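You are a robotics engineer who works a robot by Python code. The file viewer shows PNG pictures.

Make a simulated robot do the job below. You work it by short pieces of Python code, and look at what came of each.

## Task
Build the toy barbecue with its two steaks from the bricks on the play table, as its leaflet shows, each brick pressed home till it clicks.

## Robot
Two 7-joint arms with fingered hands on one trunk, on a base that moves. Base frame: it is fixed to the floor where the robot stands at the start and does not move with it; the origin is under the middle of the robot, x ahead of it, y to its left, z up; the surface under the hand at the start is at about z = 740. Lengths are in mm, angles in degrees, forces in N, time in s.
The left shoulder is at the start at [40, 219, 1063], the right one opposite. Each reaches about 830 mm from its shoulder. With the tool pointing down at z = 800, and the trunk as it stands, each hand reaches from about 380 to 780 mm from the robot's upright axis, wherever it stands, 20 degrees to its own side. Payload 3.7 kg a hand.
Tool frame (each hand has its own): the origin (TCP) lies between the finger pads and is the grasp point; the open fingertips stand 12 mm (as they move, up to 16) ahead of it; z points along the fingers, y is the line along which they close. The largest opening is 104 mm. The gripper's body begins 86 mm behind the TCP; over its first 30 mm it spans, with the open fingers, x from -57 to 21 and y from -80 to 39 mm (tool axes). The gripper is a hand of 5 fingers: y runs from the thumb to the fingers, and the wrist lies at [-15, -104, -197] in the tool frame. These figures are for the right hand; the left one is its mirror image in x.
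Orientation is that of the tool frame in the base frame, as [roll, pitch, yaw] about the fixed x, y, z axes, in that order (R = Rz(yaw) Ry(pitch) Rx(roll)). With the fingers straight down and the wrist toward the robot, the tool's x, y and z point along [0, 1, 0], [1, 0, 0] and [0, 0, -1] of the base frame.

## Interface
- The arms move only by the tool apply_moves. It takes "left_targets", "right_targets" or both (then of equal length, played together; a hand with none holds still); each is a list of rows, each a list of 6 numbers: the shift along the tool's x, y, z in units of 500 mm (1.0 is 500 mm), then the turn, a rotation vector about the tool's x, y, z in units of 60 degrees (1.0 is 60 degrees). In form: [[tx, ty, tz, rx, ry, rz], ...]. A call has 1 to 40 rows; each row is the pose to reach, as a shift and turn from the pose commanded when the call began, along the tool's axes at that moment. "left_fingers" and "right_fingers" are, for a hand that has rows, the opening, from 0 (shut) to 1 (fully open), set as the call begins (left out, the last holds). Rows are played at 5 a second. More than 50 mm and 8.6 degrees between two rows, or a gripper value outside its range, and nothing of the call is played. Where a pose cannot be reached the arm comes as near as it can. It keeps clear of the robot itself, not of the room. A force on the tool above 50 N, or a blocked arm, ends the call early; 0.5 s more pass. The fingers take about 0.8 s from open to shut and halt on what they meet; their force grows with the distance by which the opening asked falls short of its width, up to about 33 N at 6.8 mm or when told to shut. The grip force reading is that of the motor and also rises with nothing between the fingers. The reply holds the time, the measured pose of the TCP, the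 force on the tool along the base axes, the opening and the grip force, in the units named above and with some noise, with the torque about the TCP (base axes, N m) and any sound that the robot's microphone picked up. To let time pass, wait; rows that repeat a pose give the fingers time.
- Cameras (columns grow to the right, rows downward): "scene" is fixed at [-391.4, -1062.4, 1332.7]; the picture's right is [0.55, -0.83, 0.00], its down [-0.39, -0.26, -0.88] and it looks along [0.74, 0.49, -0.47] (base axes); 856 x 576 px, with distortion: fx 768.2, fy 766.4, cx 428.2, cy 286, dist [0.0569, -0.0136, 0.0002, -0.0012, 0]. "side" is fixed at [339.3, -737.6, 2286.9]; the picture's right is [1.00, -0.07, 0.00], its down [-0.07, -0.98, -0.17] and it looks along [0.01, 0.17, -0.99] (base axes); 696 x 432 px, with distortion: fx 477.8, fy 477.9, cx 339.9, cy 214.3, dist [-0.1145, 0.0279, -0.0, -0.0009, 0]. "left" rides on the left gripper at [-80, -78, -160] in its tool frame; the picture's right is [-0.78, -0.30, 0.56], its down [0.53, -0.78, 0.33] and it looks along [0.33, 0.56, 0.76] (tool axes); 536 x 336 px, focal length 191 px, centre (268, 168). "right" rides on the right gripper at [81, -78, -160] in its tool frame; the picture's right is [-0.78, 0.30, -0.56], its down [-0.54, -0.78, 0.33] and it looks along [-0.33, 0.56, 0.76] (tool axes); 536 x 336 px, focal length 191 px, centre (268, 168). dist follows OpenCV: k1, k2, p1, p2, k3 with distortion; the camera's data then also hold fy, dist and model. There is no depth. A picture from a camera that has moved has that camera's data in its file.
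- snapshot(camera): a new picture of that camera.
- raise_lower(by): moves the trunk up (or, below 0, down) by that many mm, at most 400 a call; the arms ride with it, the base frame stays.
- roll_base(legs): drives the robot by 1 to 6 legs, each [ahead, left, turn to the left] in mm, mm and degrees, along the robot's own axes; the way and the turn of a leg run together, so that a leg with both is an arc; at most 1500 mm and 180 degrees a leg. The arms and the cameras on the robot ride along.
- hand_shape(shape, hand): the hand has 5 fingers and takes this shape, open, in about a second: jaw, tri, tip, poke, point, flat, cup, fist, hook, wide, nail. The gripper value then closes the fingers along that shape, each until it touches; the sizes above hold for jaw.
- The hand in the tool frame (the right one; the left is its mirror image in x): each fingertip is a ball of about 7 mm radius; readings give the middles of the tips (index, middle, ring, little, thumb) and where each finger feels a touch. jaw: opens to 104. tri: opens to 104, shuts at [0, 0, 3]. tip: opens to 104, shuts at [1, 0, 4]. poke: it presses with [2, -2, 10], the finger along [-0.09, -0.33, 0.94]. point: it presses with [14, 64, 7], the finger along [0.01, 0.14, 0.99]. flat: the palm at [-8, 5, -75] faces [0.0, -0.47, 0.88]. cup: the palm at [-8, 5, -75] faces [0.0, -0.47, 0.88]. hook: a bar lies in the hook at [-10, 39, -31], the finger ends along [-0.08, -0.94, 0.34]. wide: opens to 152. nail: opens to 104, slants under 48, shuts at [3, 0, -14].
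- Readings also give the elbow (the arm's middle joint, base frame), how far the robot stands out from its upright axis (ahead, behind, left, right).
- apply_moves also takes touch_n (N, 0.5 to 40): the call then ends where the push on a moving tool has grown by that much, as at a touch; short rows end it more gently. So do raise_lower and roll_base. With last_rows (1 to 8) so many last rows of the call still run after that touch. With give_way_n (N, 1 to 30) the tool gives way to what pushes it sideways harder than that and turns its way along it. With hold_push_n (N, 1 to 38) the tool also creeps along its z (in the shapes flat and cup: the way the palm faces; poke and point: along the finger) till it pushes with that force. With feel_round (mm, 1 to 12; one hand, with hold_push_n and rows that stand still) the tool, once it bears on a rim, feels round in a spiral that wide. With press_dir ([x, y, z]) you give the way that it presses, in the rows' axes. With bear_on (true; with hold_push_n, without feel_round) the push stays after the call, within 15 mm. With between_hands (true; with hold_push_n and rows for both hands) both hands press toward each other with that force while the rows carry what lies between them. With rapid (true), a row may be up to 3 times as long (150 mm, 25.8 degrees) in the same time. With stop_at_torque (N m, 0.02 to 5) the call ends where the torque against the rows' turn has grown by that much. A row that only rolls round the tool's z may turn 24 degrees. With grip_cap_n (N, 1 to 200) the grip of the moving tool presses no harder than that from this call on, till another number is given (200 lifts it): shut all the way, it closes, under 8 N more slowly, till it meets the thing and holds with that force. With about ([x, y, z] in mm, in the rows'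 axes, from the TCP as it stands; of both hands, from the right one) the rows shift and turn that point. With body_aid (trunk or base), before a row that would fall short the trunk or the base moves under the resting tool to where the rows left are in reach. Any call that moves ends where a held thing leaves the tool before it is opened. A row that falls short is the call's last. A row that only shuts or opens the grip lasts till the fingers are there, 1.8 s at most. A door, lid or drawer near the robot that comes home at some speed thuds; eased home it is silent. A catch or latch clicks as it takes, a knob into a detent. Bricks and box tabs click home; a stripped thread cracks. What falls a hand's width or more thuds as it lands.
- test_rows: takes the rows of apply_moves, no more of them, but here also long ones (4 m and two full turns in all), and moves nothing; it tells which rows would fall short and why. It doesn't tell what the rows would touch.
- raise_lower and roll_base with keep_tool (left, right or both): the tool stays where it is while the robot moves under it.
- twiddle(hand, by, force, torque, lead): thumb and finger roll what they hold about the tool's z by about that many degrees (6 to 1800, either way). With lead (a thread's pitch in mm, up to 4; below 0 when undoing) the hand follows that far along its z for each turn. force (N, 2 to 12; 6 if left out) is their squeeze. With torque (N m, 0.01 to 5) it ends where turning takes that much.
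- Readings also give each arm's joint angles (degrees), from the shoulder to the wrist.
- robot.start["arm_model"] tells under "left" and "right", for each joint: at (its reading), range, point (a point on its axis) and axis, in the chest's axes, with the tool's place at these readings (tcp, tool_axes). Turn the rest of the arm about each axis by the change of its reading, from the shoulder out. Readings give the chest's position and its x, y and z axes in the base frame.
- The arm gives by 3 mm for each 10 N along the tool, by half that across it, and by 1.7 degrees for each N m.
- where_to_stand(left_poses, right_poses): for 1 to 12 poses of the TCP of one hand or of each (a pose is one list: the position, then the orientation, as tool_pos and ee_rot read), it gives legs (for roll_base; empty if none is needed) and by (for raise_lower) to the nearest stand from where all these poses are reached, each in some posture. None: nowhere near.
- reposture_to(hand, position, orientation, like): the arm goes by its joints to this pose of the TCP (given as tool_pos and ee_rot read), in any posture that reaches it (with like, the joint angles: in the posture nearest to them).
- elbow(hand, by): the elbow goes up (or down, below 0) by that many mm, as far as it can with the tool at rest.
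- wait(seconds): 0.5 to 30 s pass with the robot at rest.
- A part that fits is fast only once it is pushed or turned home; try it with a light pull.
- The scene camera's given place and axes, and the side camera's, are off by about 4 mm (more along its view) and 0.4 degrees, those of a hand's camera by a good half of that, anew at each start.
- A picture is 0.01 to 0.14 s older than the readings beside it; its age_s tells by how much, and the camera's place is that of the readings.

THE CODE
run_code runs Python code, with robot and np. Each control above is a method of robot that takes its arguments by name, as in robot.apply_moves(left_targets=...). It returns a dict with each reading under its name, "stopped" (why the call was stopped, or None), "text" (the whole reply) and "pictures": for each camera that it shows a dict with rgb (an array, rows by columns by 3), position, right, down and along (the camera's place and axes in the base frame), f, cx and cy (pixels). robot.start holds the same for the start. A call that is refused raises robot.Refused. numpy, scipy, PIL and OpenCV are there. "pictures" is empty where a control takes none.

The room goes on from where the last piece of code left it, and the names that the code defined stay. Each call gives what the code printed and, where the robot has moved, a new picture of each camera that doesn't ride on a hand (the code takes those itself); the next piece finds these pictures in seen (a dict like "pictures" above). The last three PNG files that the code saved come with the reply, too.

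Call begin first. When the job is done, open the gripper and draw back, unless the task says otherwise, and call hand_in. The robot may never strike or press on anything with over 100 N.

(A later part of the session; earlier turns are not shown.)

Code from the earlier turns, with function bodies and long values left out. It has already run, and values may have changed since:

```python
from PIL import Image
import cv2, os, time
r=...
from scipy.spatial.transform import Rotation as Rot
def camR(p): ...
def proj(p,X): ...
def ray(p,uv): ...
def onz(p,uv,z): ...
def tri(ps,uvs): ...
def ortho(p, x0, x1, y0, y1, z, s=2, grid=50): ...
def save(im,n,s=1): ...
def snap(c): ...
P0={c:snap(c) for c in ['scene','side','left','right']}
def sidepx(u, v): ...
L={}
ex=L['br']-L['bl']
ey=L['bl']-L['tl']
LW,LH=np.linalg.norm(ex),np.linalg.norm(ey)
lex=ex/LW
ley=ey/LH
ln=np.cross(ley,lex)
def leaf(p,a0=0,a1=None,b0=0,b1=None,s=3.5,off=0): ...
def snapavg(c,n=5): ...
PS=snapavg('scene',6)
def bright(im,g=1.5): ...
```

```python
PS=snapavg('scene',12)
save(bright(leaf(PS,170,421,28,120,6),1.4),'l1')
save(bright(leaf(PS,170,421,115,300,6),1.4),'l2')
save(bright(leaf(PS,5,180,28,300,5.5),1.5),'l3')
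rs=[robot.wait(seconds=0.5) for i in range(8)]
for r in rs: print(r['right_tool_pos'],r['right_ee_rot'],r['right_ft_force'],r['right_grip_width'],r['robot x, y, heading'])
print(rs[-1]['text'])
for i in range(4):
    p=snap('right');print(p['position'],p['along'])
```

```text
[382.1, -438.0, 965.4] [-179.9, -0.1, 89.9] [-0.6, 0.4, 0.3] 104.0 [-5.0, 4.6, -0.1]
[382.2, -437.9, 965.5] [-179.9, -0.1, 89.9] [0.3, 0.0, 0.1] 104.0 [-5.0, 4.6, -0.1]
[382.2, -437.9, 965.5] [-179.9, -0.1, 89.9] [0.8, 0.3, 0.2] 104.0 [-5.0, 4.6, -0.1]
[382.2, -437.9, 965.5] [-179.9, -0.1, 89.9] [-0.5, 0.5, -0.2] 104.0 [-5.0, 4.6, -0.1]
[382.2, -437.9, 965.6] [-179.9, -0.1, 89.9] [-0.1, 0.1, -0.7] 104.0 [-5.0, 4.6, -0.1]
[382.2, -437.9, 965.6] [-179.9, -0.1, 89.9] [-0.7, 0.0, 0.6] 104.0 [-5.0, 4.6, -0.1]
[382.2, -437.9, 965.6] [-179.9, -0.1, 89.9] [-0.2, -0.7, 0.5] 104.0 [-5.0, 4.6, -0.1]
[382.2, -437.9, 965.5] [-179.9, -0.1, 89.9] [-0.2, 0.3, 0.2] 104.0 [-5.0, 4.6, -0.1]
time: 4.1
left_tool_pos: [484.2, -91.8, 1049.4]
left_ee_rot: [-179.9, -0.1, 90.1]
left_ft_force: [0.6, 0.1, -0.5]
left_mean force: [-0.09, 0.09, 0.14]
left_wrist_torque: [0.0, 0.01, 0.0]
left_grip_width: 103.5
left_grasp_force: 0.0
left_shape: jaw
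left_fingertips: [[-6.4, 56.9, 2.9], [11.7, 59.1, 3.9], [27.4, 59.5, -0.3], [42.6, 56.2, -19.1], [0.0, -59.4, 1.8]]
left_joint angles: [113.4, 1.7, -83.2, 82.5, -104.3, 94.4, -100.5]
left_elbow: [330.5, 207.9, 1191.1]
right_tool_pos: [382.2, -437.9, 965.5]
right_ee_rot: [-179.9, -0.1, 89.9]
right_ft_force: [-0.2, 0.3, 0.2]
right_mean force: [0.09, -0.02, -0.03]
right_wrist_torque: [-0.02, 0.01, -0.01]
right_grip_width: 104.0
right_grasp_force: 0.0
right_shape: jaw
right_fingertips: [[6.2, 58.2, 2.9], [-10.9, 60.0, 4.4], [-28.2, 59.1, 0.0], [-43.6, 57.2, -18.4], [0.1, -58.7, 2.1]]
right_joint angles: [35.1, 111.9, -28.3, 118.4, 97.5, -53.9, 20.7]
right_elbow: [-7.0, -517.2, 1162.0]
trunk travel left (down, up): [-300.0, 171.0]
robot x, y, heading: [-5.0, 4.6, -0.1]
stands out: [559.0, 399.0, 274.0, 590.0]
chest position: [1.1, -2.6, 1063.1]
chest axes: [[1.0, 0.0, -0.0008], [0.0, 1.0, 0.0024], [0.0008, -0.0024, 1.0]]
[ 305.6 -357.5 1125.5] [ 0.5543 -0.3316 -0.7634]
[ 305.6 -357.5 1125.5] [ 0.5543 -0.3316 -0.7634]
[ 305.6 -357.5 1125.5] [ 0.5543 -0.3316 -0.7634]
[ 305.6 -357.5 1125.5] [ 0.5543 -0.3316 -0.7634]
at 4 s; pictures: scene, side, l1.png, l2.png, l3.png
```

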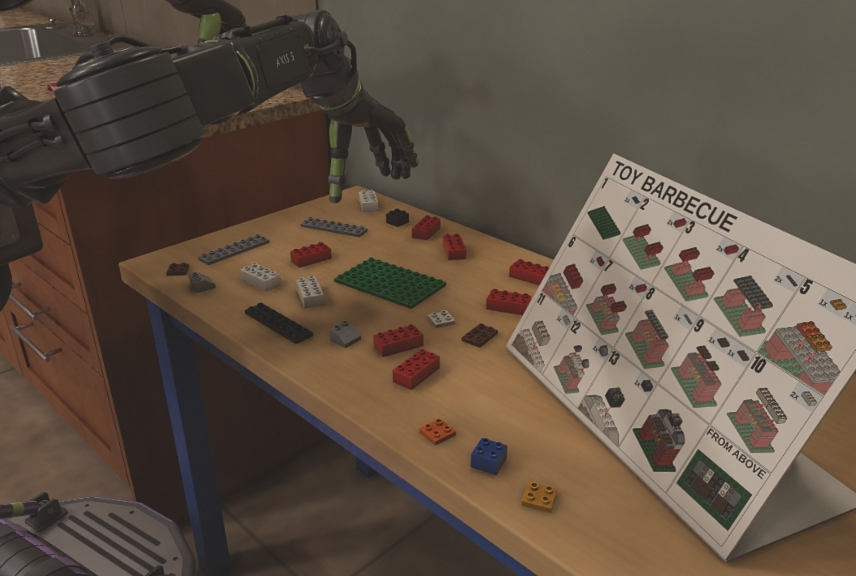

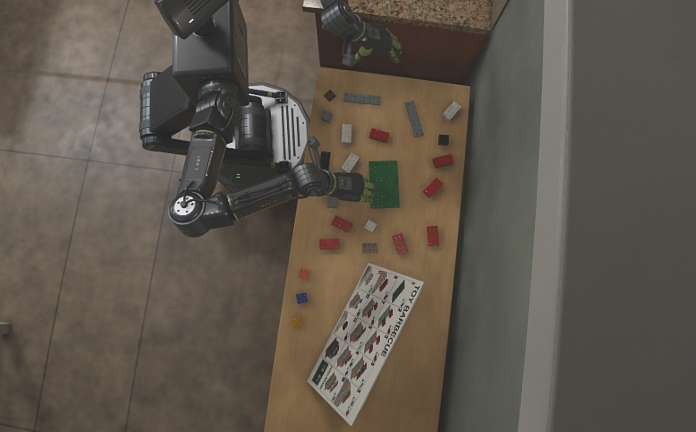

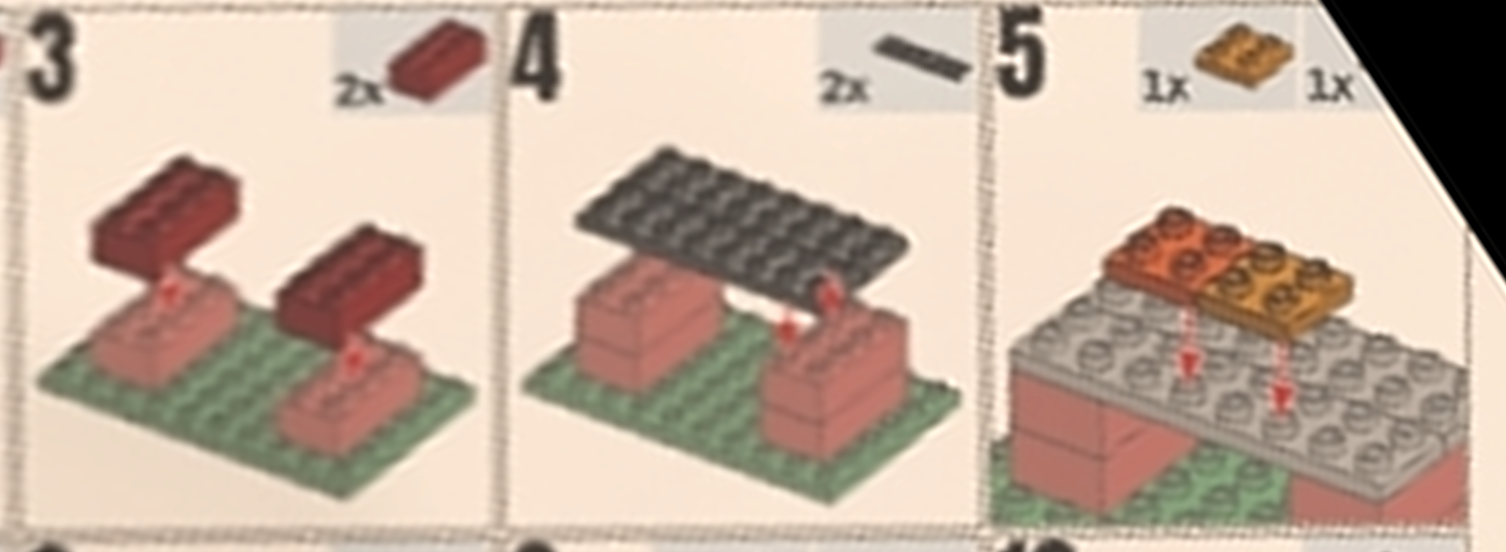

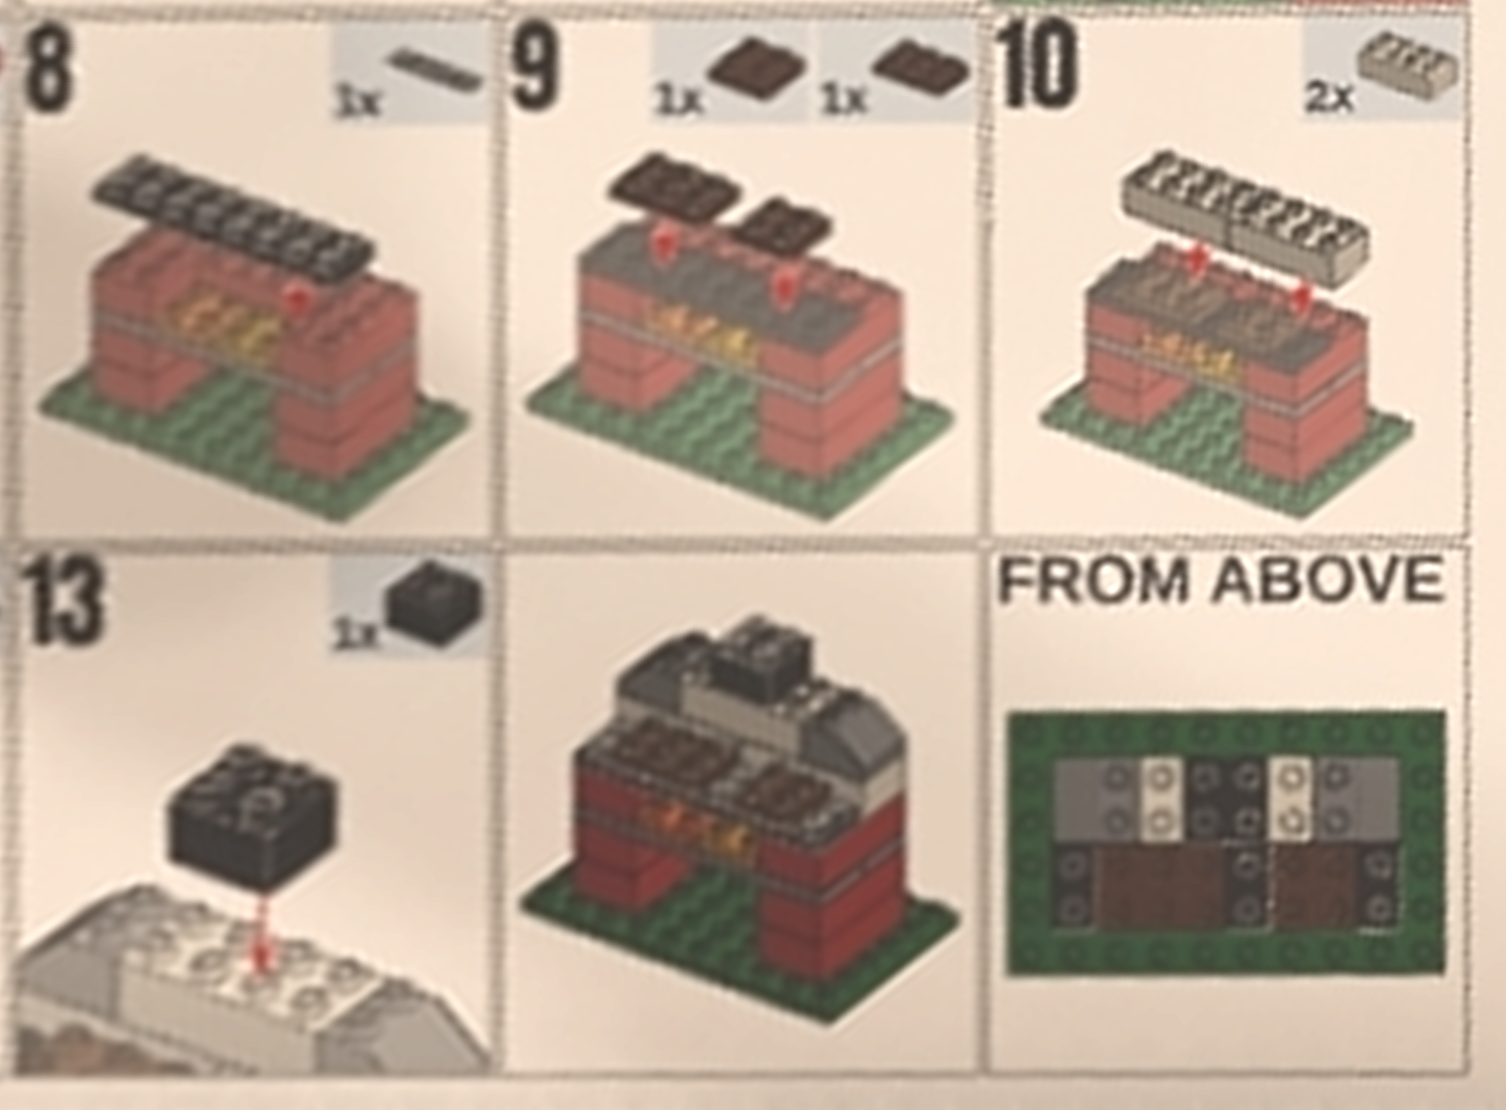

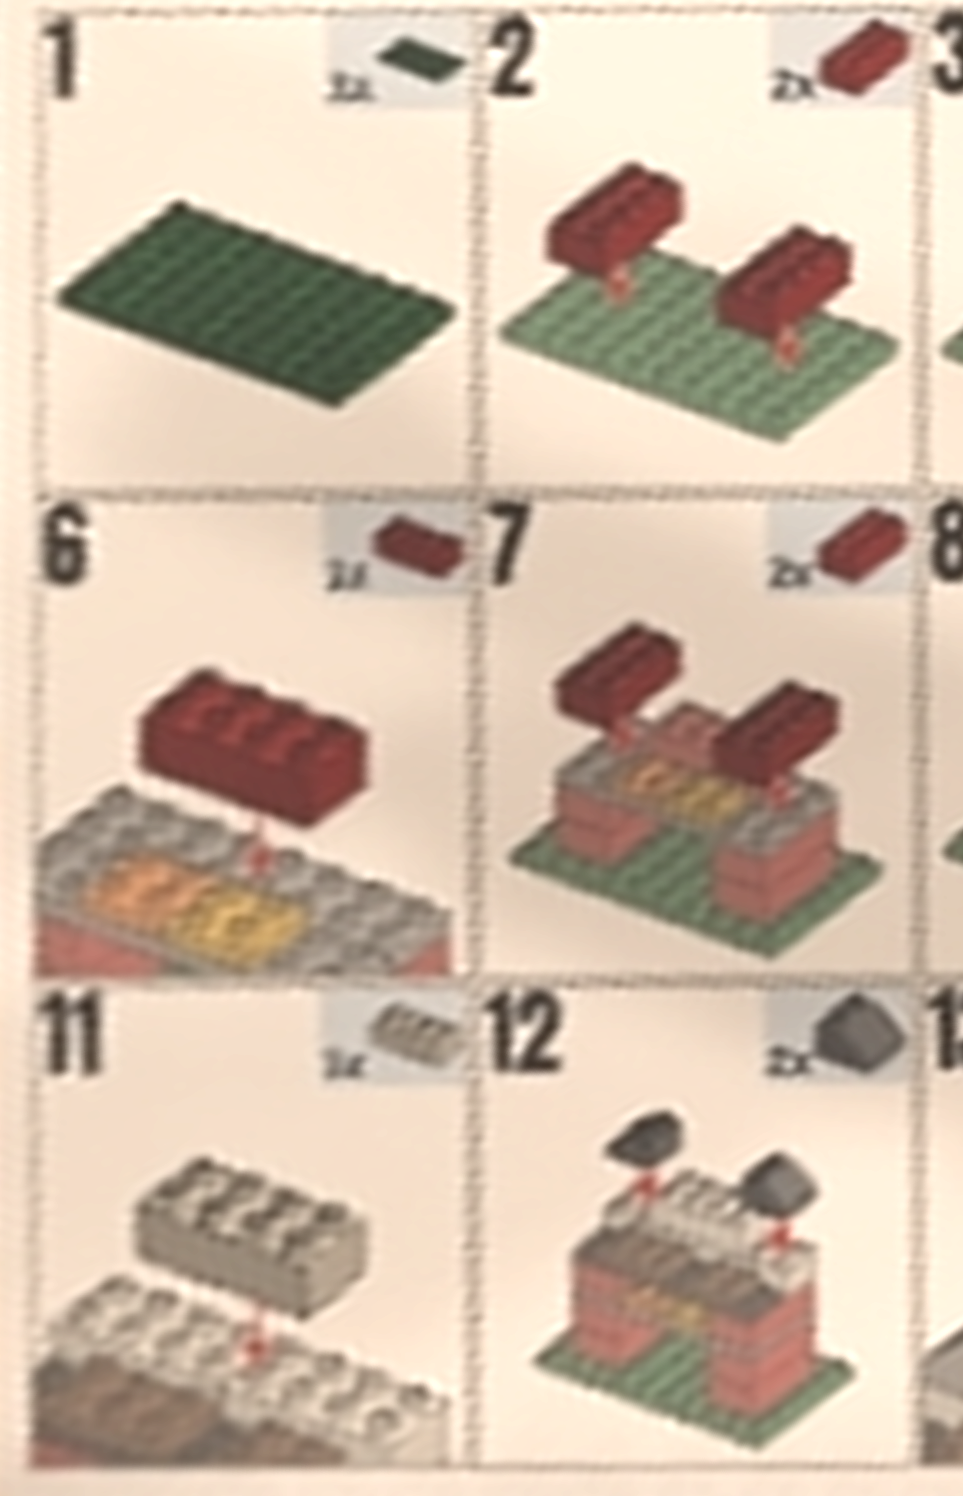

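```python
from scipy.optimize import least_squares
S={}
LOG=[]
def upd(r):
    S.update({k:v for k,v in r.items() if k not in('pictures',)})
    S['last']=r
    return r
upd(rs[-1])
def pos(h='right'): return np.array(S[h+'_tool_pos'],float)
def rot(h='right'): return Rot.from_euler('xyz',S[h+'_ee_rot'],degrees=True).as_matrix()
def Rz(a): return Rot.from_euler('z',a,degrees=True).as_matrix()
def Rx(a): return Rot.from_euler('x',a,degrees=True).as_matrix()
def Ry(a): return Rot.from_euler('y',a,degrees=True).as_matrix()
RD=np.array([[0,1,0],[1,0,0],[0,0,-1.]])
def Rdown(a): return Rz(a)@RD     # a: heading of tool y
def eul(R): return Rot.from_matrix(R).as_euler('xyz',degrees=True)
def extra(r):
    keys=set(k for k in r if k!='text')
    out=[l for l in r['text'].split('\n') if l.split(':')[0] not in BASEKEYS]
    return out
BASEKEYS=set(l.split(':')[0] for l in rs[-1]['text'].split('\n'))|{'left_mean force','right_mean force'}
def st(h='right',tag=''):
    r=S['last'];R=rot(h)
    print(tag,'t%.1f'%S['time'],h[0],S[h+'_tool_pos'],'hd%.1f'%np.degrees(np.arctan2(R[1,1],R[0,1])),S[h+'_ee_rot'][:2],'F',r.get(h+'_mean force',S[h+'_ft_force']),'w',S[h+'_grip_width'],'g',S[h+'_grasp_force'],'STOP:'+str(r['stopped']) if r['stopped'] else '',extra(r) or '')
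def mkrows(p0,R0,p1,R1,step=40,astep=7,n=None):
    d=R0.T@(np.array(p1,float)-p0); rv=np.degrees(Rot.from_matrix(R0.T@R1).as_rotvec())
    n=n or max(1,int(np.ceil(max(np.linalg.norm(d)/step,np.linalg.norm(rv)/astep))))
    return [list(np.r_[d*k/n/500,rv*k/n/60]) for k in range(1,n+1)]
def am(h,rows,f=None,**kw):
    a={h+'_targets':[[float(x) for x in r] for r in rows]}
    if f is not None: a[h+'_fingers']=float(f)
    return upd(robot.apply_moves(**a,**kw))
def go(p=None,R=None,h='right',f=None,step=40,astep=7,hold=1,n=None,fine=0,v=True,**kw):
    p=pos(h) if p is None else np.array(p,float); R=rot(h) if R is None else R
    rows=mkrows(pos(h),rot(h),p,R,step,astep,n)
    r=am(h,rows+[rows[-1]]*hold,f,**kw)
    for i in range(fine):
        if r['stopped']: break
        e=np.linalg.norm(p-pos(h)); ea=np.degrees(Rot.from_matrix(rot(h).T@R).magnitude())
        if (e<0.25 and ea<0.2) or e>6: break
        rows=mkrows(pos(h),rot(h),p,R);r=am(h,rows*3)
    if v or r['stopped']: st(h)
    return r
def rel(d,h='right',f=None,step=40,hold=1,v=True,**kw):
    rows=mkrows(np.zeros(3),rot(h),d,rot(h),step)
    r=am(h,rows+[rows[-1]]*hold,f,**kw)
    if v or r['stopped']: st(h)
    return r
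def fing(w,h='right',n=4,v=True,**kw):
    r=am(h,[[0]*6]*n,np.clip(w/104,0,1),**kw)
    if v: st(h)
    return r
AM=robot.start['arm_model']
def fk(h,q):
    m=AM[h];R=np.eye(3);t=np.zeros(3);pts=[]
    for i in range(7):
        a=np.array(m['axis'][i]);a=a/np.linalg.norm(a);p=np.array(m['point'][i])
        pts.append(R@p+t)
        Ri=Rot.from_rotvec(a*np.radians(q[i]-m['at'][i])).as_matrix()
        t=R@(p-Ri@p)+t;R=R@Ri
    return R@np.array(m['tcp'])+t,R@np.array(m['tool_axes']).T,pts
def ik(h,p,R,stand=(0,0,0,1063),q0=None):
    Rb=Rz(stand[2]);pc=Rb.T@(np.array(p,float)-[stand[0],stand[1],stand[3]]);Rc=Rb.T@R
    rg=np.array(AM[h]['range']);q0=np.array(AM[h]['at'] if q0 is None else q0,float)
    def f(q):
        a,b,_=fk(h,q);return np.r_[a-pc,np.degrees(Rot.from_matrix(b.T@Rc).as_rotvec())*3,(q-q0)*.004]
    s=least_squares(f,np.clip(q0,rg[:,0]+4,rg[:,1]-4),bounds=(rg[:,0]+3,rg[:,1]-3),max_nfev=60)
    return np.linalg.norm(s.fun[:6]),s.x
for stand in [(0,0,0,1063),(-30,-250,-10,1063),(-40,-300,-10,1063)]:
  print(stand)
  for p in [(510,-380,770),(715,-320,750),(655,-570,750),(330,-430,750),(310,-315,750),(460,-80,750),(635,-165,750),(225,-660,750),(770,-140,750)]:
    print(p,[ (a,int(ik('right',p,Rdown(a),stand)[0])) for a in(-90,-60,-30,0,30,60,90,120)])
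```

```text
(0, 0, 0, 1063)
(510, -380, 770) [(-90, 0), (-60, 0), (-30, 0), (0, 0), (30, 0), (60, 0), (90, 0), (120, 0)]
(715, -320, 750) [(-90, 37), (-60, 7), (-30, 0), (0, 0), (30, 10), (60, 41), (90, 73), (120, 99)]
(655, -570, 750) [(-90, 32), (-60, 9), (-30, 3), (0, 20), (30, 48), (60, 80), (90, 108), (120, 126)]
(330, -430, 750) [(-90, 0), (-60, 0), (-30, 0), (0, 0), (30, 0), (60, 0), (90, 0), (120, 0)]
(310, -315, 750) [(-90, 0), (-60, 3), (-30, 20), (0, 7), (30, 0), (60, 0), (90, 0), (120, 0)]
(460, -80, 750) [(-90, 0), (-60, 0), (-30, 0), (0, 0), (30, 0), (60, 0), (90, 0), (120, 0)]
(635, -165, 750) [(-90, 0), (-60, 0), (-30, 0), (0, 0), (30, 0), (60, 0), (90, 7), (120, 37)]
(225, -660, 750) [(-90, 0), (-60, 0), (-30, 0), (0, 0), (30, 0), (60, 0), (90, 0), (120, 0)]
(770, -140, 750) [(-90, 85), (-60, 54), (-30, 29), (0, 20), (30, 32), (60, 58), (90, 90), (120, 119)]
(-30, -250, -10, 1063)
(510, -380, 770) [(-90, 0), (-60, 0), (-30, 0), (0, 0), (30, 0), (60, 0), (90, 0), (120, 0)]
(715, -320, 750) [(-90, 316), (-60, 76), (-30, 50), (0, 38), (30, 46), (60, 69), (90, 100), (120, 129)]
(655, -570, 750) [(-90, 42), (-60, 12), (-30, 0), (0, 0), (30, 15), (60, 45), (90, 77), (120, 103)]
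(330, -430, 750) [(-90, 5), (-60, 0), (-30, 0), (0, 0), (30, 0), (60, 0), (90, 0), (120, 0)]
(310, -315, 750) [(-90, 29), (-60, 0), (-30, 0), (0, 0), (30, 0), (60, 0), (90, 0), (120, 0)]
(460, -80, 750) [(-90, 99), (-60, 75), (-30, 44), (0, 11), (30, 0), (60, 0), (90, 1), (120, 32)]
(635, -165, 750) [(-90, 117), (-60, 87), (-30, 56), (0, 31), (30, 24), (60, 40), (90, 68), (120, 99)]
(225, -660, 750) [(-90, 0), (-60, 0), (-30, 0), (0, 0), (30, 0), (60, 0), (90, 0), (120, 0)]
(770, -140, 750) [(-90, 445), (-60, 430), (-30, 416), (0, 128), (30, 126), (60, 140), (90, 164), (120, 191)]
(-40, -300, -10, 1063)
(510, -380, 770) [(-90, 0), (-60, 0), (-30, 0), (0, 0), (30, 0), (60, 0), (90, 0), (120, 8)]
(715, -320, 750) [(-90, 346), (-60, 96), (-30, 69), (0, 54), (30, 60), (60, 81), (90, 110), (120, 140)]
(655, -570, 750) [(-90, 50), (-60, 19), (-30, 0), (0, 0), (30, 14), (60, 44), (90, 76), (120, 103)]
(330, -430, 750) [(-90, 9), (-60, 0), (-30, 0), (0, 0), (30, 0), (60, 0), (90, 0), (120, 0)]
(310, -315, 750) [(-90, 24), (-60, 0), (-30, 0), (0, 0), (30, 0), (60, 0), (90, 0), (120, 0)]
(460, -80, 750) [(-90, 130), (-60, 106), (-30, 75), (0, 44), (30, 19), (60, 13), (90, 30), (120, 59)]
(635, -165, 750) [(-90, 144), (-60, 115), (-30, 85), (0, 60), (30, 51), (60, 62), (90, 88), (120, 118)]
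(225, -660, 750) [(-90, 0), (-60, 3), (-30, 12), (0, 0), (30, 0), (60, 0), (90, 0), (120, 0)]
(770, -140, 750) [(-90, 480), (-60, 466), (-30, 453), (0, 157), (30, 153), (60, 164), (90, 186), (120, 212)]
at 4 s; pictures: none, as the robot has not moved
```

```python
go((480,-400,900),Rdown(0),fine=1)
FT={}
ims=[]
for sh in ['jaw','tri','tip','nail']:
    upd(robot.hand_shape(shape=sh,hand='right'))
    for w in [104,76,64,48,40,32,20]:
        fing(w,v=False,n=3);FT[sh,w]=np.array(S['right_fingertips'])
        print(sh,w,S['right_grip_width'],S['right_fingertips'])
        if w==32:
            a=snap('right')['rgb'][90:290,180:380];b=snap('scene');u=proj(b,pos()).astype(int)
            b=cv2.resize(b['rgb'][u[1]-75:u[1]+25,u[0]-55:u[0]+45],(400,400),interpolation=cv2.INTER_CUBIC)
            ims.append(np.vstack([cv2.resize(a,(400,400),interpolation=cv2.INTER_CUBIC),bright(b)]))
save(np.hstack(ims),'shapes')
```

```text
t7.0 r [479.5, -399.4, 900.5] hd0.0 [179.9, 0.4] F [-0.02, 0.06, 0.06] w 103.7 g 0.1  ["right joints allow a turn about the tool's z of: [160.0, -170.0]"]
jaw 104 103.7 [[6.2, 58.2, 2.9], [-10.9, 60.0, 4.4], [-28.2, 59.1, 0.0], [-43.6, 57.2, -18.4], [0.1, -58.7, 2.1]]
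jaw 76 74.3 [[6.5, 45.6, 3.8], [-11.6, 44.8, 4.1], [-27.0, 45.7, -0.6], [-42.9, 46.5, -14.0], [0.0, -46.1, 2.8]]
jaw 64 62.4 [[5.7, 39.0, 4.0], [-11.6, 38.8, 3.9], [-26.6, 39.0, -0.5], [-42.4, 41.8, -13.1], [0.0, -40.2, 2.4]]
jaw 48 47.7 [[5.8, 31.5, 3.7], [-11.3, 30.3, 4.0], [-26.4, 31.7, 0.1], [-42.1, 33.7, -12.1], [-0.3, -31.3, 3.9]]
jaw 40 40.0 [[5.4, 27.3, 3.9], [-10.9, 26.7, 3.7], [-27.1, 27.7, -0.2], [-41.1, 29.1, -11.9], [-0.3, -26.2, 3.4]]
jaw 32 31.8 [[6.3, 22.9, 4.6], [-11.8, 23.3, 4.8], [-26.6, 23.0, 0.0], [-41.7, 25.7, -12.3], [-0.6, -23.5, 3.3]]
jaw 20 20.0 [[6.0, 15.8, 3.8], [-10.3, 16.2, 3.6], [-27.8, 18.0, -0.2], [-43.4, 18.8, -12.4], [-0.4, -17.1, 2.2]]
tri 104 102.9 [[9.0, 55.9, 4.6], [-8.9, 58.2, 4.2], [-25.0, -7.2, -55.2], [-36.9, -7.8, -62.3], [0.1, -59.5, 1.8]]
tri 76 76.3 [[8.8, 45.1, 4.3], [-9.1, 45.4, 3.9], [-25.0, -7.2, -55.2], [-36.9, -7.8, -62.3], [-0.3, -46.2, 3.1]]
tri 64 64.0 [[8.7, 39.1, 3.7], [-9.3, 39.1, 3.9], [-25.0, -7.2, -55.2], [-36.2, -7.8, -62.2], [-0.5, -39.7, 4.4]]
tri 48 45.1 [[9.2, 30.7, 4.7], [-10.2, 30.6, 4.0], [-25.0, -7.2, -55.2], [-36.4, -8.1, -62.9], [-0.9, -29.6, 3.3]]
tri 40 36.4 [[9.9, 26.8, 3.8], [-8.4, 27.4, 3.7], [-25.0, -7.2, -55.2], [-36.4, -8.3, -62.2], [-1.2, -26.3, 3.3]]
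tri 32 29.5 [[8.7, 23.4, 3.7], [-9.5, 22.3, 4.3], [-24.7, -5.9, -55.6], [-36.4, -8.3, -62.2], [0.6, -23.0, 3.1]]
tri 20 19.3 [[8.8, 15.8, 4.2], [-9.0, 16.9, 4.5], [-25.0, -7.2, -54.9], [-36.4, -8.3, -62.2], [0.0, -16.9, 2.2]]
tip 104 98.9 [[-0.1, 57.9, 2.3], [-8.5, -3.9, -46.8], [-25.0, -7.2, -54.9], [-37.0, -8.4, -62.0], [0.4, -59.2, 1.4]]
tip 76 73.3 [[-1.0, 44.3, 4.0], [-8.5, -3.9, -46.8], [-25.0, -7.2, -54.9], [-35.8, -7.4, -61.5], [0.4, -46.0, 2.9]]
tip 64 67.5 [[0.3, 39.5, 3.8], [-8.5, -3.9, -46.8], [-25.0, -7.2, -54.9], [-36.3, -8.0, -62.4], [0.2, -40.0, 3.7]]
tip 48 46.7 [[-0.4, 30.9, 4.4], [-8.5, -3.9, -46.8], [-25.0, -7.2, -54.9], [-36.3, -8.0, -62.4], [-0.3, -32.6, 2.6]]
tip 40 36.6 [[-0.3, 27.3, 4.1], [-8.5, -3.9, -46.8], [-25.0, -7.2, -54.9], [-36.3, -8.0, -62.4], [0.2, -26.7, 2.1]]
tip 32 31.6 [[0.0, 22.6, 3.2], [-8.5, -3.9, -46.8], [-25.0, -7.2, -54.9], [-36.7, -7.9, -61.8], [-0.2, -24.1, 2.3]]
tip 20 19.9 [[-0.4, 16.6, 4.0], [-8.5, -3.9, -46.8], [-25.0, -7.2, -54.9], [-36.2, -7.9, -62.4], [0.5, -17.9, 3.0]]
nail 104 103.9 [[0.2, 59.3, 2.3], [-8.5, -3.9, -46.8], [-25.0, -7.2, -54.9], [-36.2, -7.9, -62.4], [-1.1, -59.2, 2.4]]
nail 76 76.9 [[-0.3, 45.1, 3.7], [-8.5, -3.9, -46.8], [-25.0, -7.2, -54.9], [-36.6, -8.5, -62.0], [-0.2, -44.5, 3.6]]
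nail 64 63.5 [[-0.1, 38.6, -2.7], [-8.5, -3.9, -46.8], [-25.0, -7.2, -54.9], [-36.6, -8.5, -62.0], [-0.3, -39.9, -3.2]]
nail 48 48.0 [[0.7, 31.1, -14.1], [-8.5, -3.9, -46.8], [-25.1, -7.7, -55.9], [-35.9, -7.8, -61.7], [1.1, -30.6, -13.7]]
nail 40 39.7 [[0.9, 27.4, -12.7], [-8.5, -3.9, -46.8], [-25.1, -7.7, -55.9], [-37.4, -8.6, -61.8], [0.3, -27.2, -14.8]]
nail 32 31.8 [[1.6, 23.0, -14.2], [-8.5, -3.9, -46.8], [-25.0, -7.2, -55.1], [-35.7, -8.0, -62.0], [2.9, -24.6, -14.6]]
nail 20 19.8 [[3.7, 16.9, -14.5], [-8.5, -3.9, -46.8], [-24.8, -7.2, -56.1], [-35.7, -8.0, -62.0], [2.2, -17.0, -15.0]]
at 44 s; pictures: scene, side, shapes.png
```

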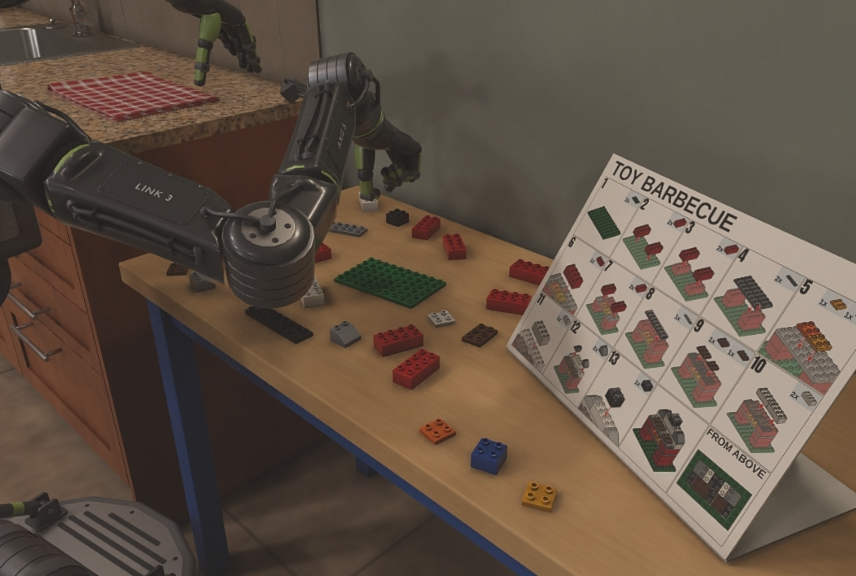

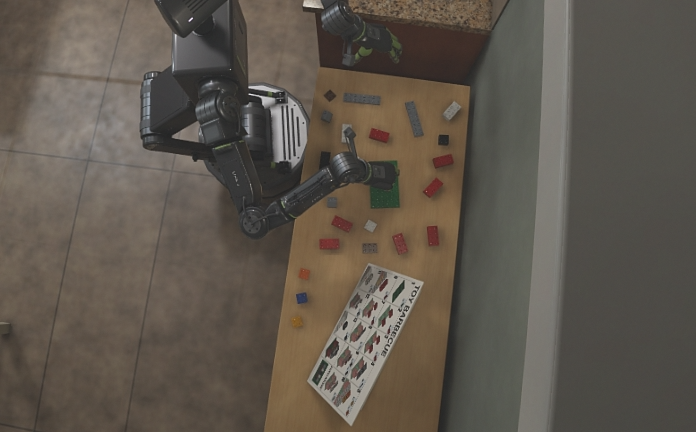

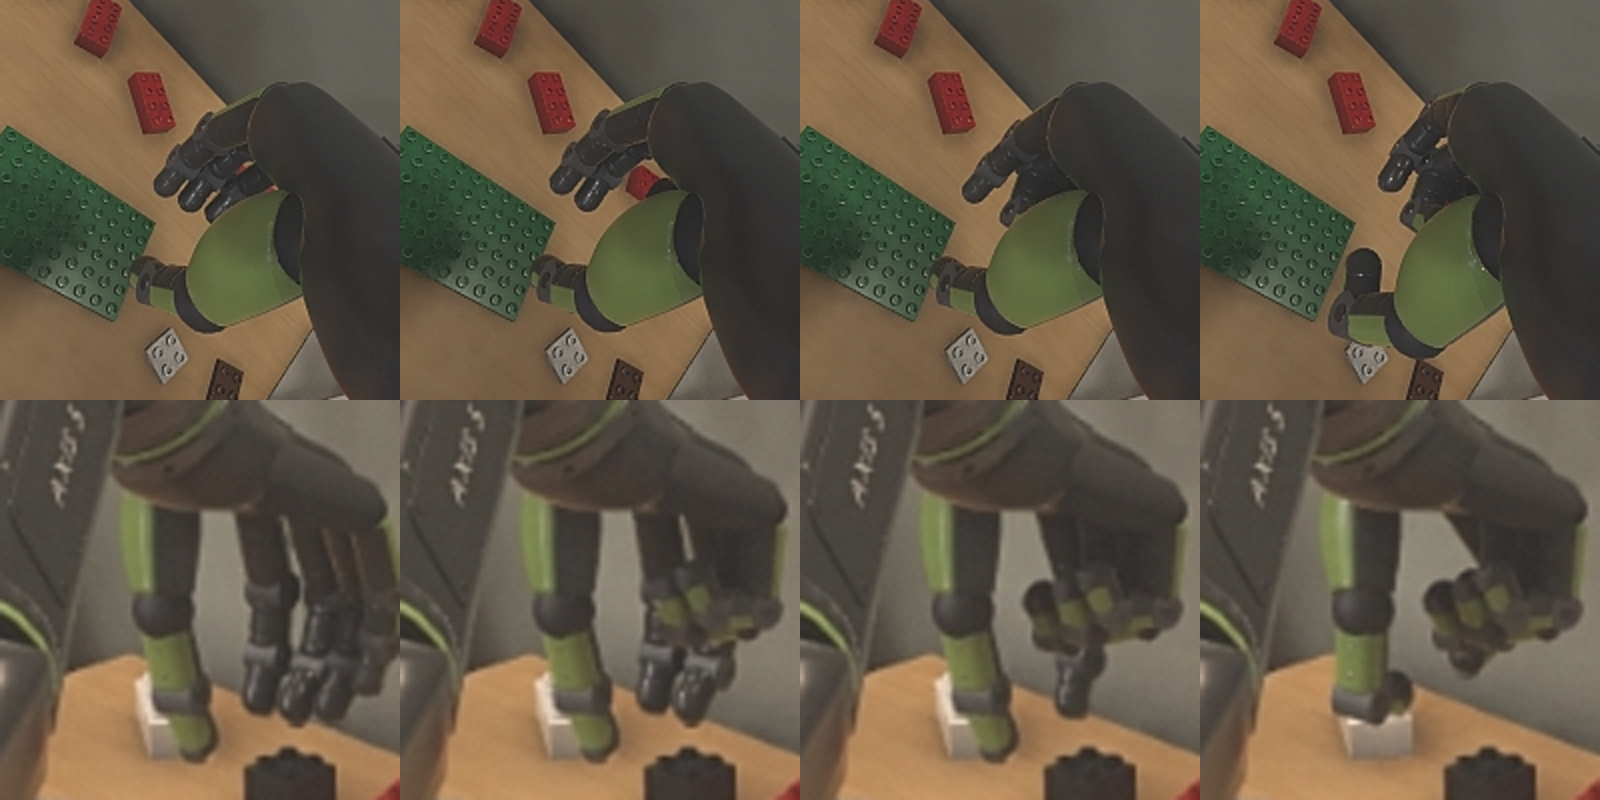

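```python
upd(robot.hand_shape(shape='tri',hand='right'))
def hsnap(h='right',n=3):
    p=snapavg(h,n); p['hand']=h; p['tp']=pos(h); p['tR']=rot(h); p['ft']=np.array(S[h+'_fingertips']); return p
CAL=[]
for p,a in [((510,-470,810),0),((560,-470,830),0),((470,-480,800),-25),((580,-430,810),30),((590,-370,810),60),((540,-500,900),0)]:
    go(p,Rdown(a),f=0.6,hold=3);upd(robot.wait(seconds=0.5));CAL.append(hsnap());print(S['right_elbow'],S['right_joint angles'])
save(np.vstack([np.hstack([c['rgb'] for c in CAL[i:i+2]]) for i in(0,2,4)]),'cal',1.3)
save(CAL[0]['rgb'][40:260,60:330],'c0',5)
```

```text
t46.2 r [507.9, -469.2, 811.9] hd0.1 [-179.8, -0.1] F [0.24, -0.3, -0.26] w 63.6 g 0.0  ["right joints allow a turn about the tool's z of: [170.0, -90.0]"]
[116.9, -510.7, 962.7] [26.3, 66.9, -17.0, 92.4, 63.5, -64.8, 9.6]
 t48.0 r [561.7, -471.4, 830.7] hd0.1 [179.6, 0.0] F [0.36, 0.04, 0.02] w 63.7 g 0.1  ["right joints allow a turn about the tool's z of: [130.0, -60.0]"]
[173.5, -484.2, 955.1] [41.9, 57.6, -22.3, 80.2, 59.0, -70.3, 3.3]
 t49.9 r [470.9, -476.0, 798.9] hd-25.2 [-179.9, 0.3] F [-0.32, -0.06, 0.19] w 63.7 g 0.0  ["right joints allow a turn about the tool's z of: [150.0, -140.0]"]
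[89.0, -516.5, 970.3] [15.4, 71.1, -13.8, 104.8, 46.5, -70.6, 46.6]
 t52.7 r [579.6, -431.9, 808.4] hd30.1 [180.0, -0.1] F [0.4, -0.02, 0.0] w 63.7 g 0.0  ["right joints allow a turn about the tool's z of: [160.0, -40.0]"]
[211.1, -455.3, 947.6] [49.8, 50.2, -25.7, 64.9, 74.4, -73.7, -34.8]
 t54.9 r [589.7, -369.9, 812.0] hd60.0 [179.9, -0.1] F [0.16, -0.16, -0.06] w 63.7 g 0.1  ["right joints allow a turn about the tool's z of: [190.0, -20.0]"]
[263.9, -418.8, 958.1] [60.2, 40.5, -29.7, 51.1, 80.4, -86.8, -63.8]
 t57.9 r [541.3, -501.1, 900.3] hd0.3 [179.9, 0.1] F [-0.13, -0.11, -0.2] w 63.7 g 0.1  ["right joints allow a turn about the tool's z of: [140.0, -60.0]"]
[162.8, -498.2, 982.9] [49.4, 63.4, -22.8, 80.1, 65.4, -77.6, 0.7]
at 58 s; pictures: scene, side, cal.png, c0.png
```

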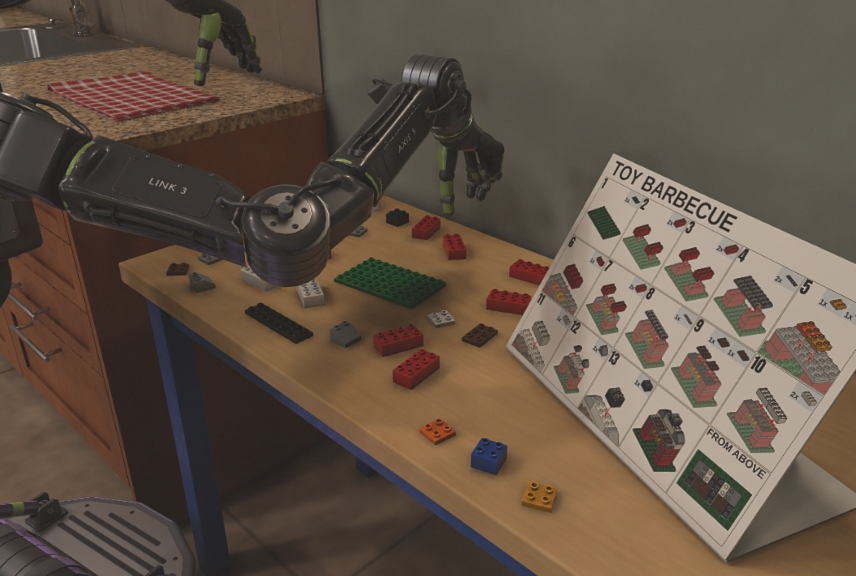

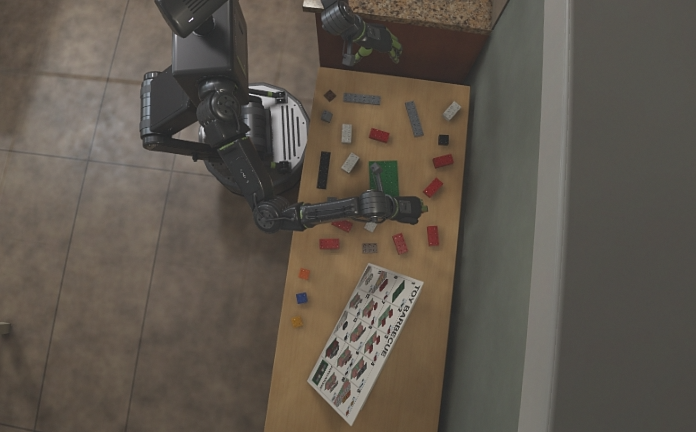

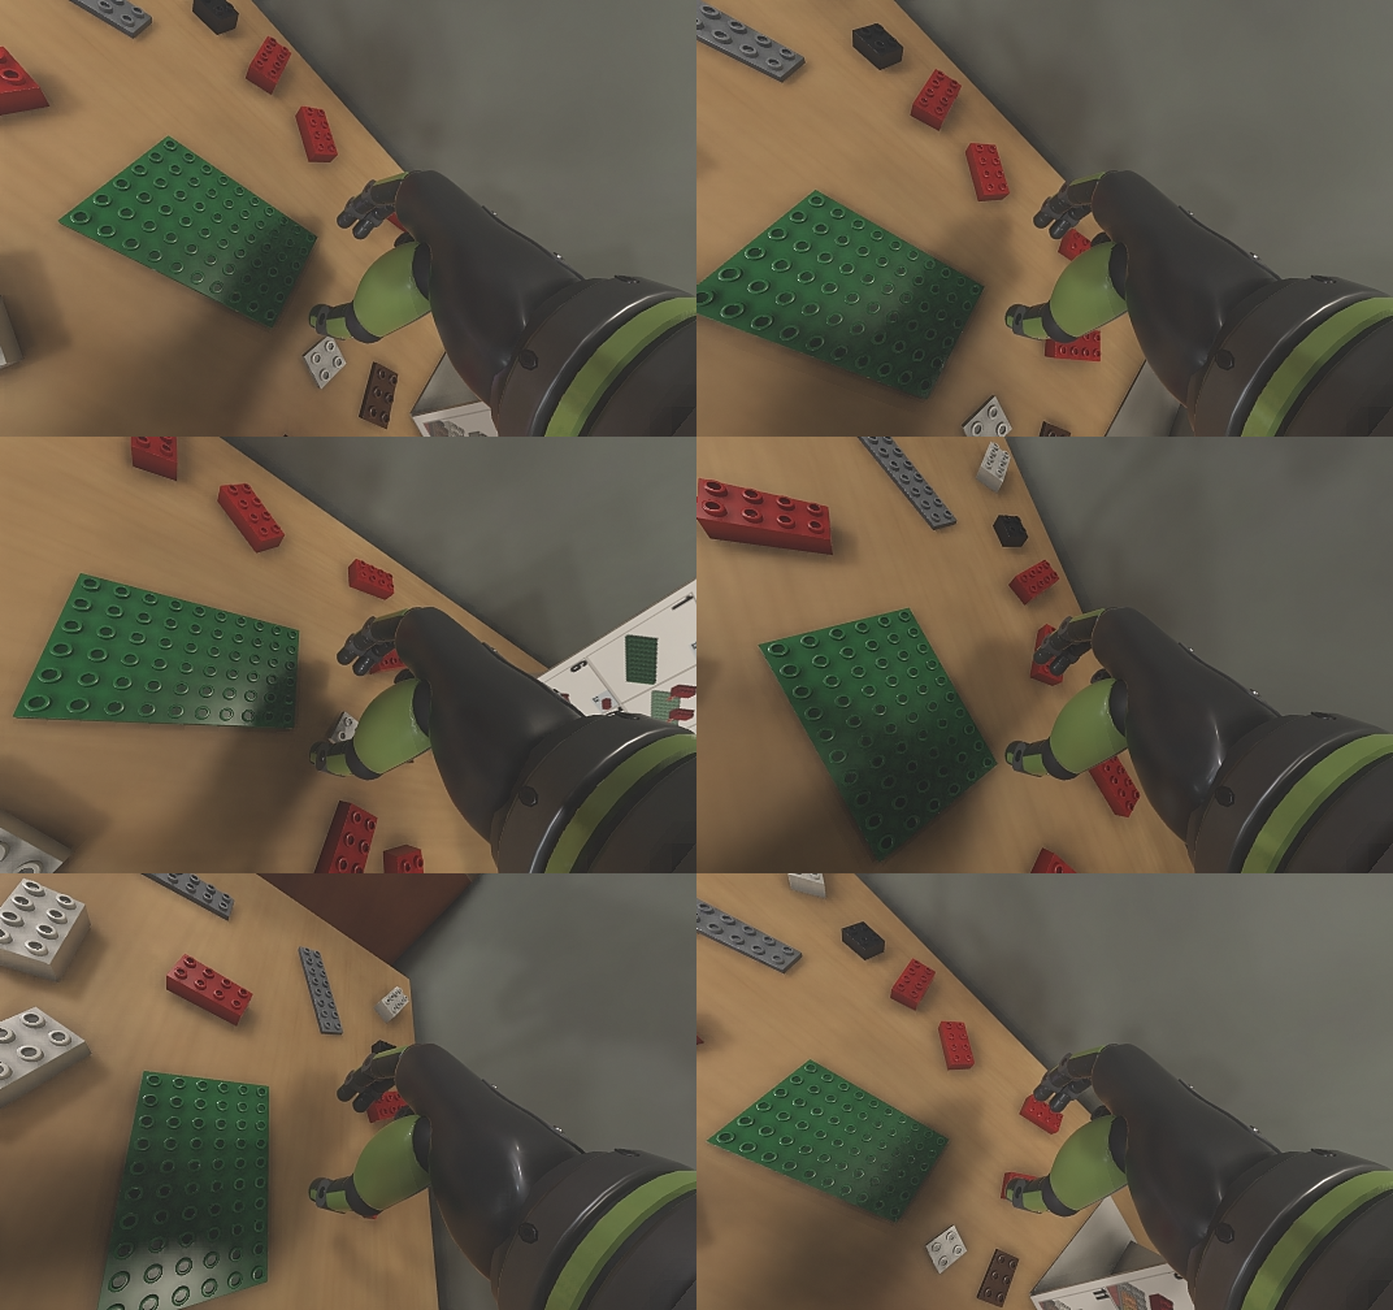

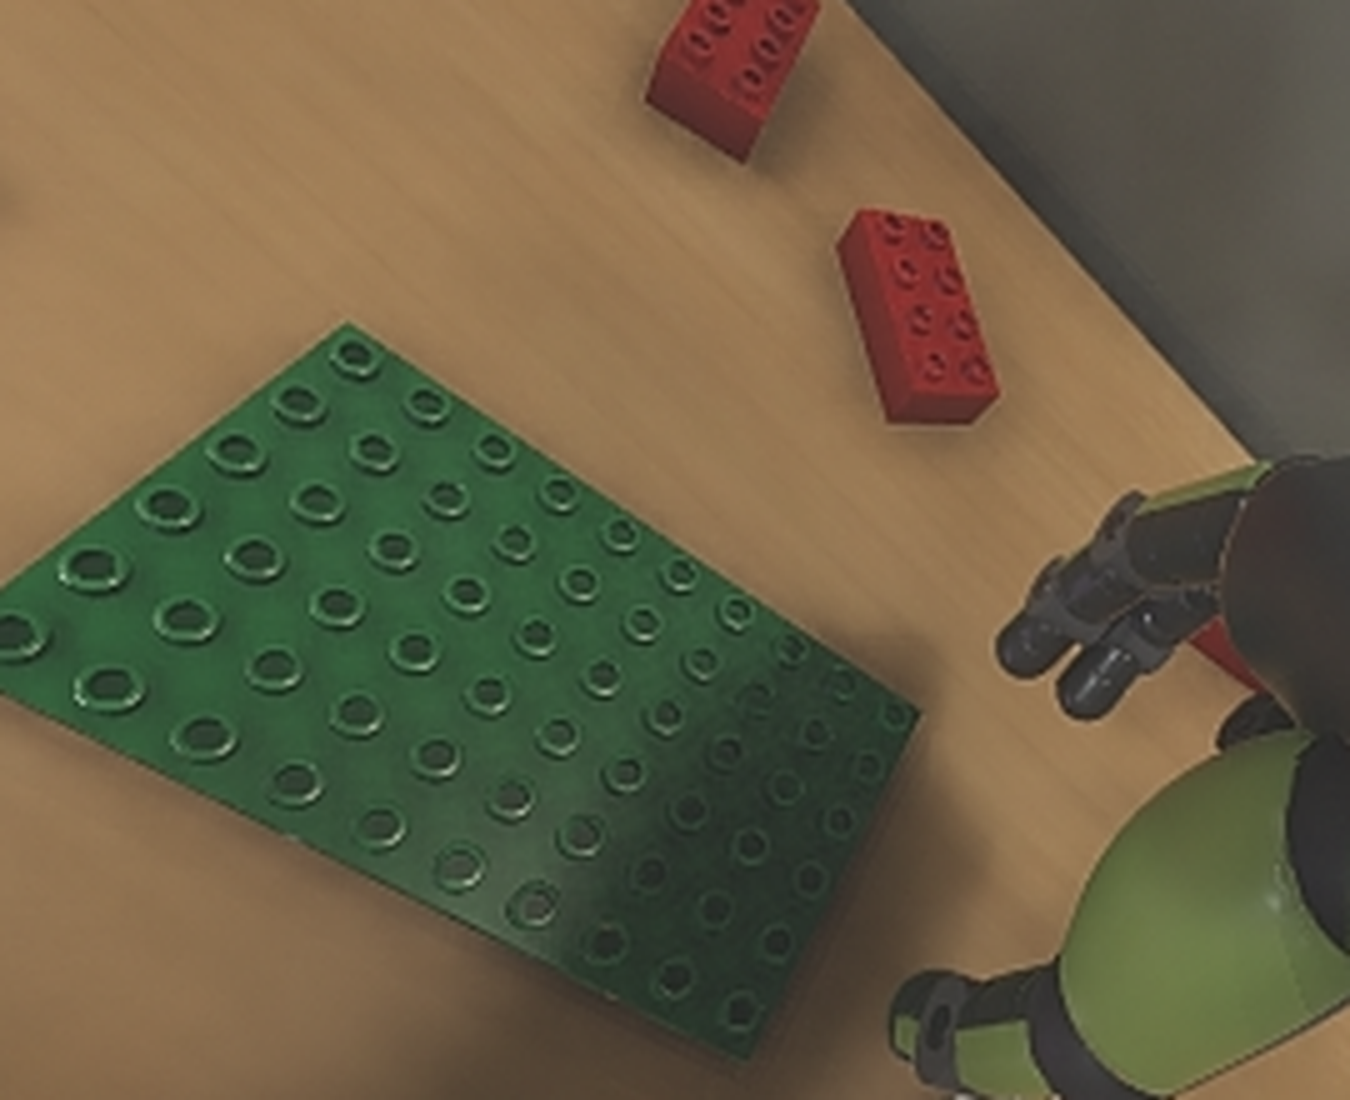

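```python
from scipy import ndimage as ndi
# nominal camera in tool frame
def camtool(p): return p['tR'].T@(p['position']-p['tp']), camR(p)@p['tR']
print([np.round(camtool(c)[0],2) for c in CAL])
HE={'right':np.zeros(6),'left':np.zeros(6)}   # correction: shift (cam axes, mm), turn (cam axes, deg)
def cor(p,he=None):
    if 'hand' not in p: return p
    he=HE[p['hand']] if he is None else he
    q=dict(p);R=camR(p);q['position']=np.array(p['position'])+R.T@he[:3]
    R2=Rot.from_rotvec(np.radians(he[3:6])).as_matrix().T@R
    q['right'],q['down'],q['along']=R2;q.pop('hand');return q
def rectify(p,c,Rm,hx,hy,s):
    # plane through c with axes Rm[:,0],Rm[:,1]; rows=x, cols=y
    A,B=np.meshgrid(np.arange(-hx,hx+1e-6,1/s),np.arange(-hy,hy+1e-6,1/s),indexing='ij')
    uv=proj(p,c+A[...,None]*Rm[:,0]+B[...,None]*Rm[:,1]).astype(np.float32)
    return cv2.remap(p['rgb'],uv[...,0],uv[...,1],cv2.INTER_CUBIC),uv
def ringk(s,r=3.9):
    g=np.arange(-int(7*s),int(7*s)+1)/s;rr=np.hypot(*np.meshgrid(g,g))
    ring=np.exp(-((rr-r)/.8)**2);cen=1/(1+np.exp((rr-2.5)/.3));out=np.exp(-((rr-5.8)/.7)**2)
    return (ring/ring.sum()-.6*cen/cen.sum()-.4*out/out.sum()).astype(np.float32)
def findstuds(p,c,Rm,pts,win=3,s=4):
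    hx=np.ceil(np.abs(pts[:,0]).max()+16);hy=np.ceil(np.abs(pts[:,1]).max()+16)
    im,uv=rectify(p,c,Rm,hx,hy,s);g=np.log(im.astype(np.float32).mean(2)+10)
    m=cv2.filter2D(g,-1,ringk(s));out=[]
    for k,(a,b) in enumerate(pts):
        i,j=int(round((a+hx)*s)),int(round((b+hy)*s));w=int(win*s)
        sub=m[i-w:i+w+1,j-w:j+w+1];ii,jj=np.unravel_index(sub.argmax(),sub.shape)
        if ii in(0,2*w) or jj in(0,2*w): continue
        di=.5*(sub[ii-1,jj]-sub[ii+1,jj])/(sub[ii-1,jj]-2*sub[ii,jj]+sub[ii+1,jj]-1e-9);dj=.5*(sub[ii,jj-1]-sub[ii,jj+1])/(sub[ii,jj-1]-2*sub[ii,jj]+sub[ii,jj+1]-1e-9)
        X=c+((i-w+ii+di)/s-hx)*Rm[:,0]+((j-w+jj+dj)/s-hy)*Rm[:,1];u=proj(p,X)
        if 8<u[0]<p['rgb'].shape[1]-8 and 8<u[1]<p['rgb'].shape[0]-8: out.append((k,u,sub[ii,jj],X))
    return out,im
def grid(nx,ny): return np.array([[(i-(nx-1)/2)*16,(j-(ny-1)/2)*16] for i in range(nx) for j in range(ny)])
G=grid(6,10)
bp=np.array([509.,-380,750,-2.2,1.0])
for it in range(3):
    det=[];ims=[]
    for c in CAL:
        o,im=findstuds(cor(c),bp[:3],Rz(bp[3]),G,win=[6,3,2][it]);o=[x for x in o if x[2]>.05];det.append(o);ims.append(im[::-1,::-1])
    def res(x,split=False):
        out=[]
        for c,o in zip(CAL,det):
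            k=[a[0] for a in o];X=x[:3]+np.c_[G[k]*x[4],np.zeros(len(k))]@Rz(x[3]).T
            out.append(proj(cor(c,x[5:11]),X)-np.array([a[1] for a in o]))
        return out if split else np.r_[np.concatenate(out).ravel(),x[5:8]/5,x[8:11]/.5]
    s=least_squares(res,np.r_[bp,HE['right']],loss='soft_l1',f_scale=.3);bp=s.x[:5];HE['right']=s.x[5:]
    print(np.round(s.x,3))
for r in res(s.x,True): print(len(r),np.round(np.median(r,0),2),np.round(np.median(np.abs(r),0),2))
save(np.vstack([np.hstack(ims[i:i+2]) for i in(0,2,4)]),'cal',.8)
```

```text
[array([  80.12,  -79.02, -159.19]), array([  81.42,  -77.74, -160.3 ]), array([  79.46,  -79.2 , -160.88]), array([  80.51,  -76.7 , -161.11]), array([  80.54,  -77.63, -160.44]), array([  81.52,  -76.99, -161.08])]
[ 5.07420e+02 -3.82924e+02  7.46813e+02 -1.59900e+00  1.01600e+00
  1.03500e+00 -2.88200e+00  2.75100e+00 -5.69000e-01 -1.00000e-03
 -1.07600e+00]
[ 5.07300e+02 -3.82883e+02  7.46492e+02 -1.62500e+00  1.01500e+00
  6.71000e-01 -2.84500e+00  2.96300e+00 -6.21000e-01  2.30000e-02
 -1.06700e+00]
[ 5.07337e+02 -3.82892e+02  7.46599e+02 -1.59600e+00  1.01500e+00
  7.76000e-01 -2.81600e+00  2.85500e+00 -5.92000e-01  2.00000e-02
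 -1.07500e+00]
60 [-0.11 -0.06] [0.13 0.13]
57 [-0.28 -0.16] [0.29 0.17]
59 [ 0.24 -0.19] [0.27 0.24]
60 [-0.1   0.92] [0.11 0.92]
49 [ 0.23 -0.15] [0.23 0.15]
58 [0.19 0.16] [0.23 0.16]
at 58 s; pictures: cal.png
```

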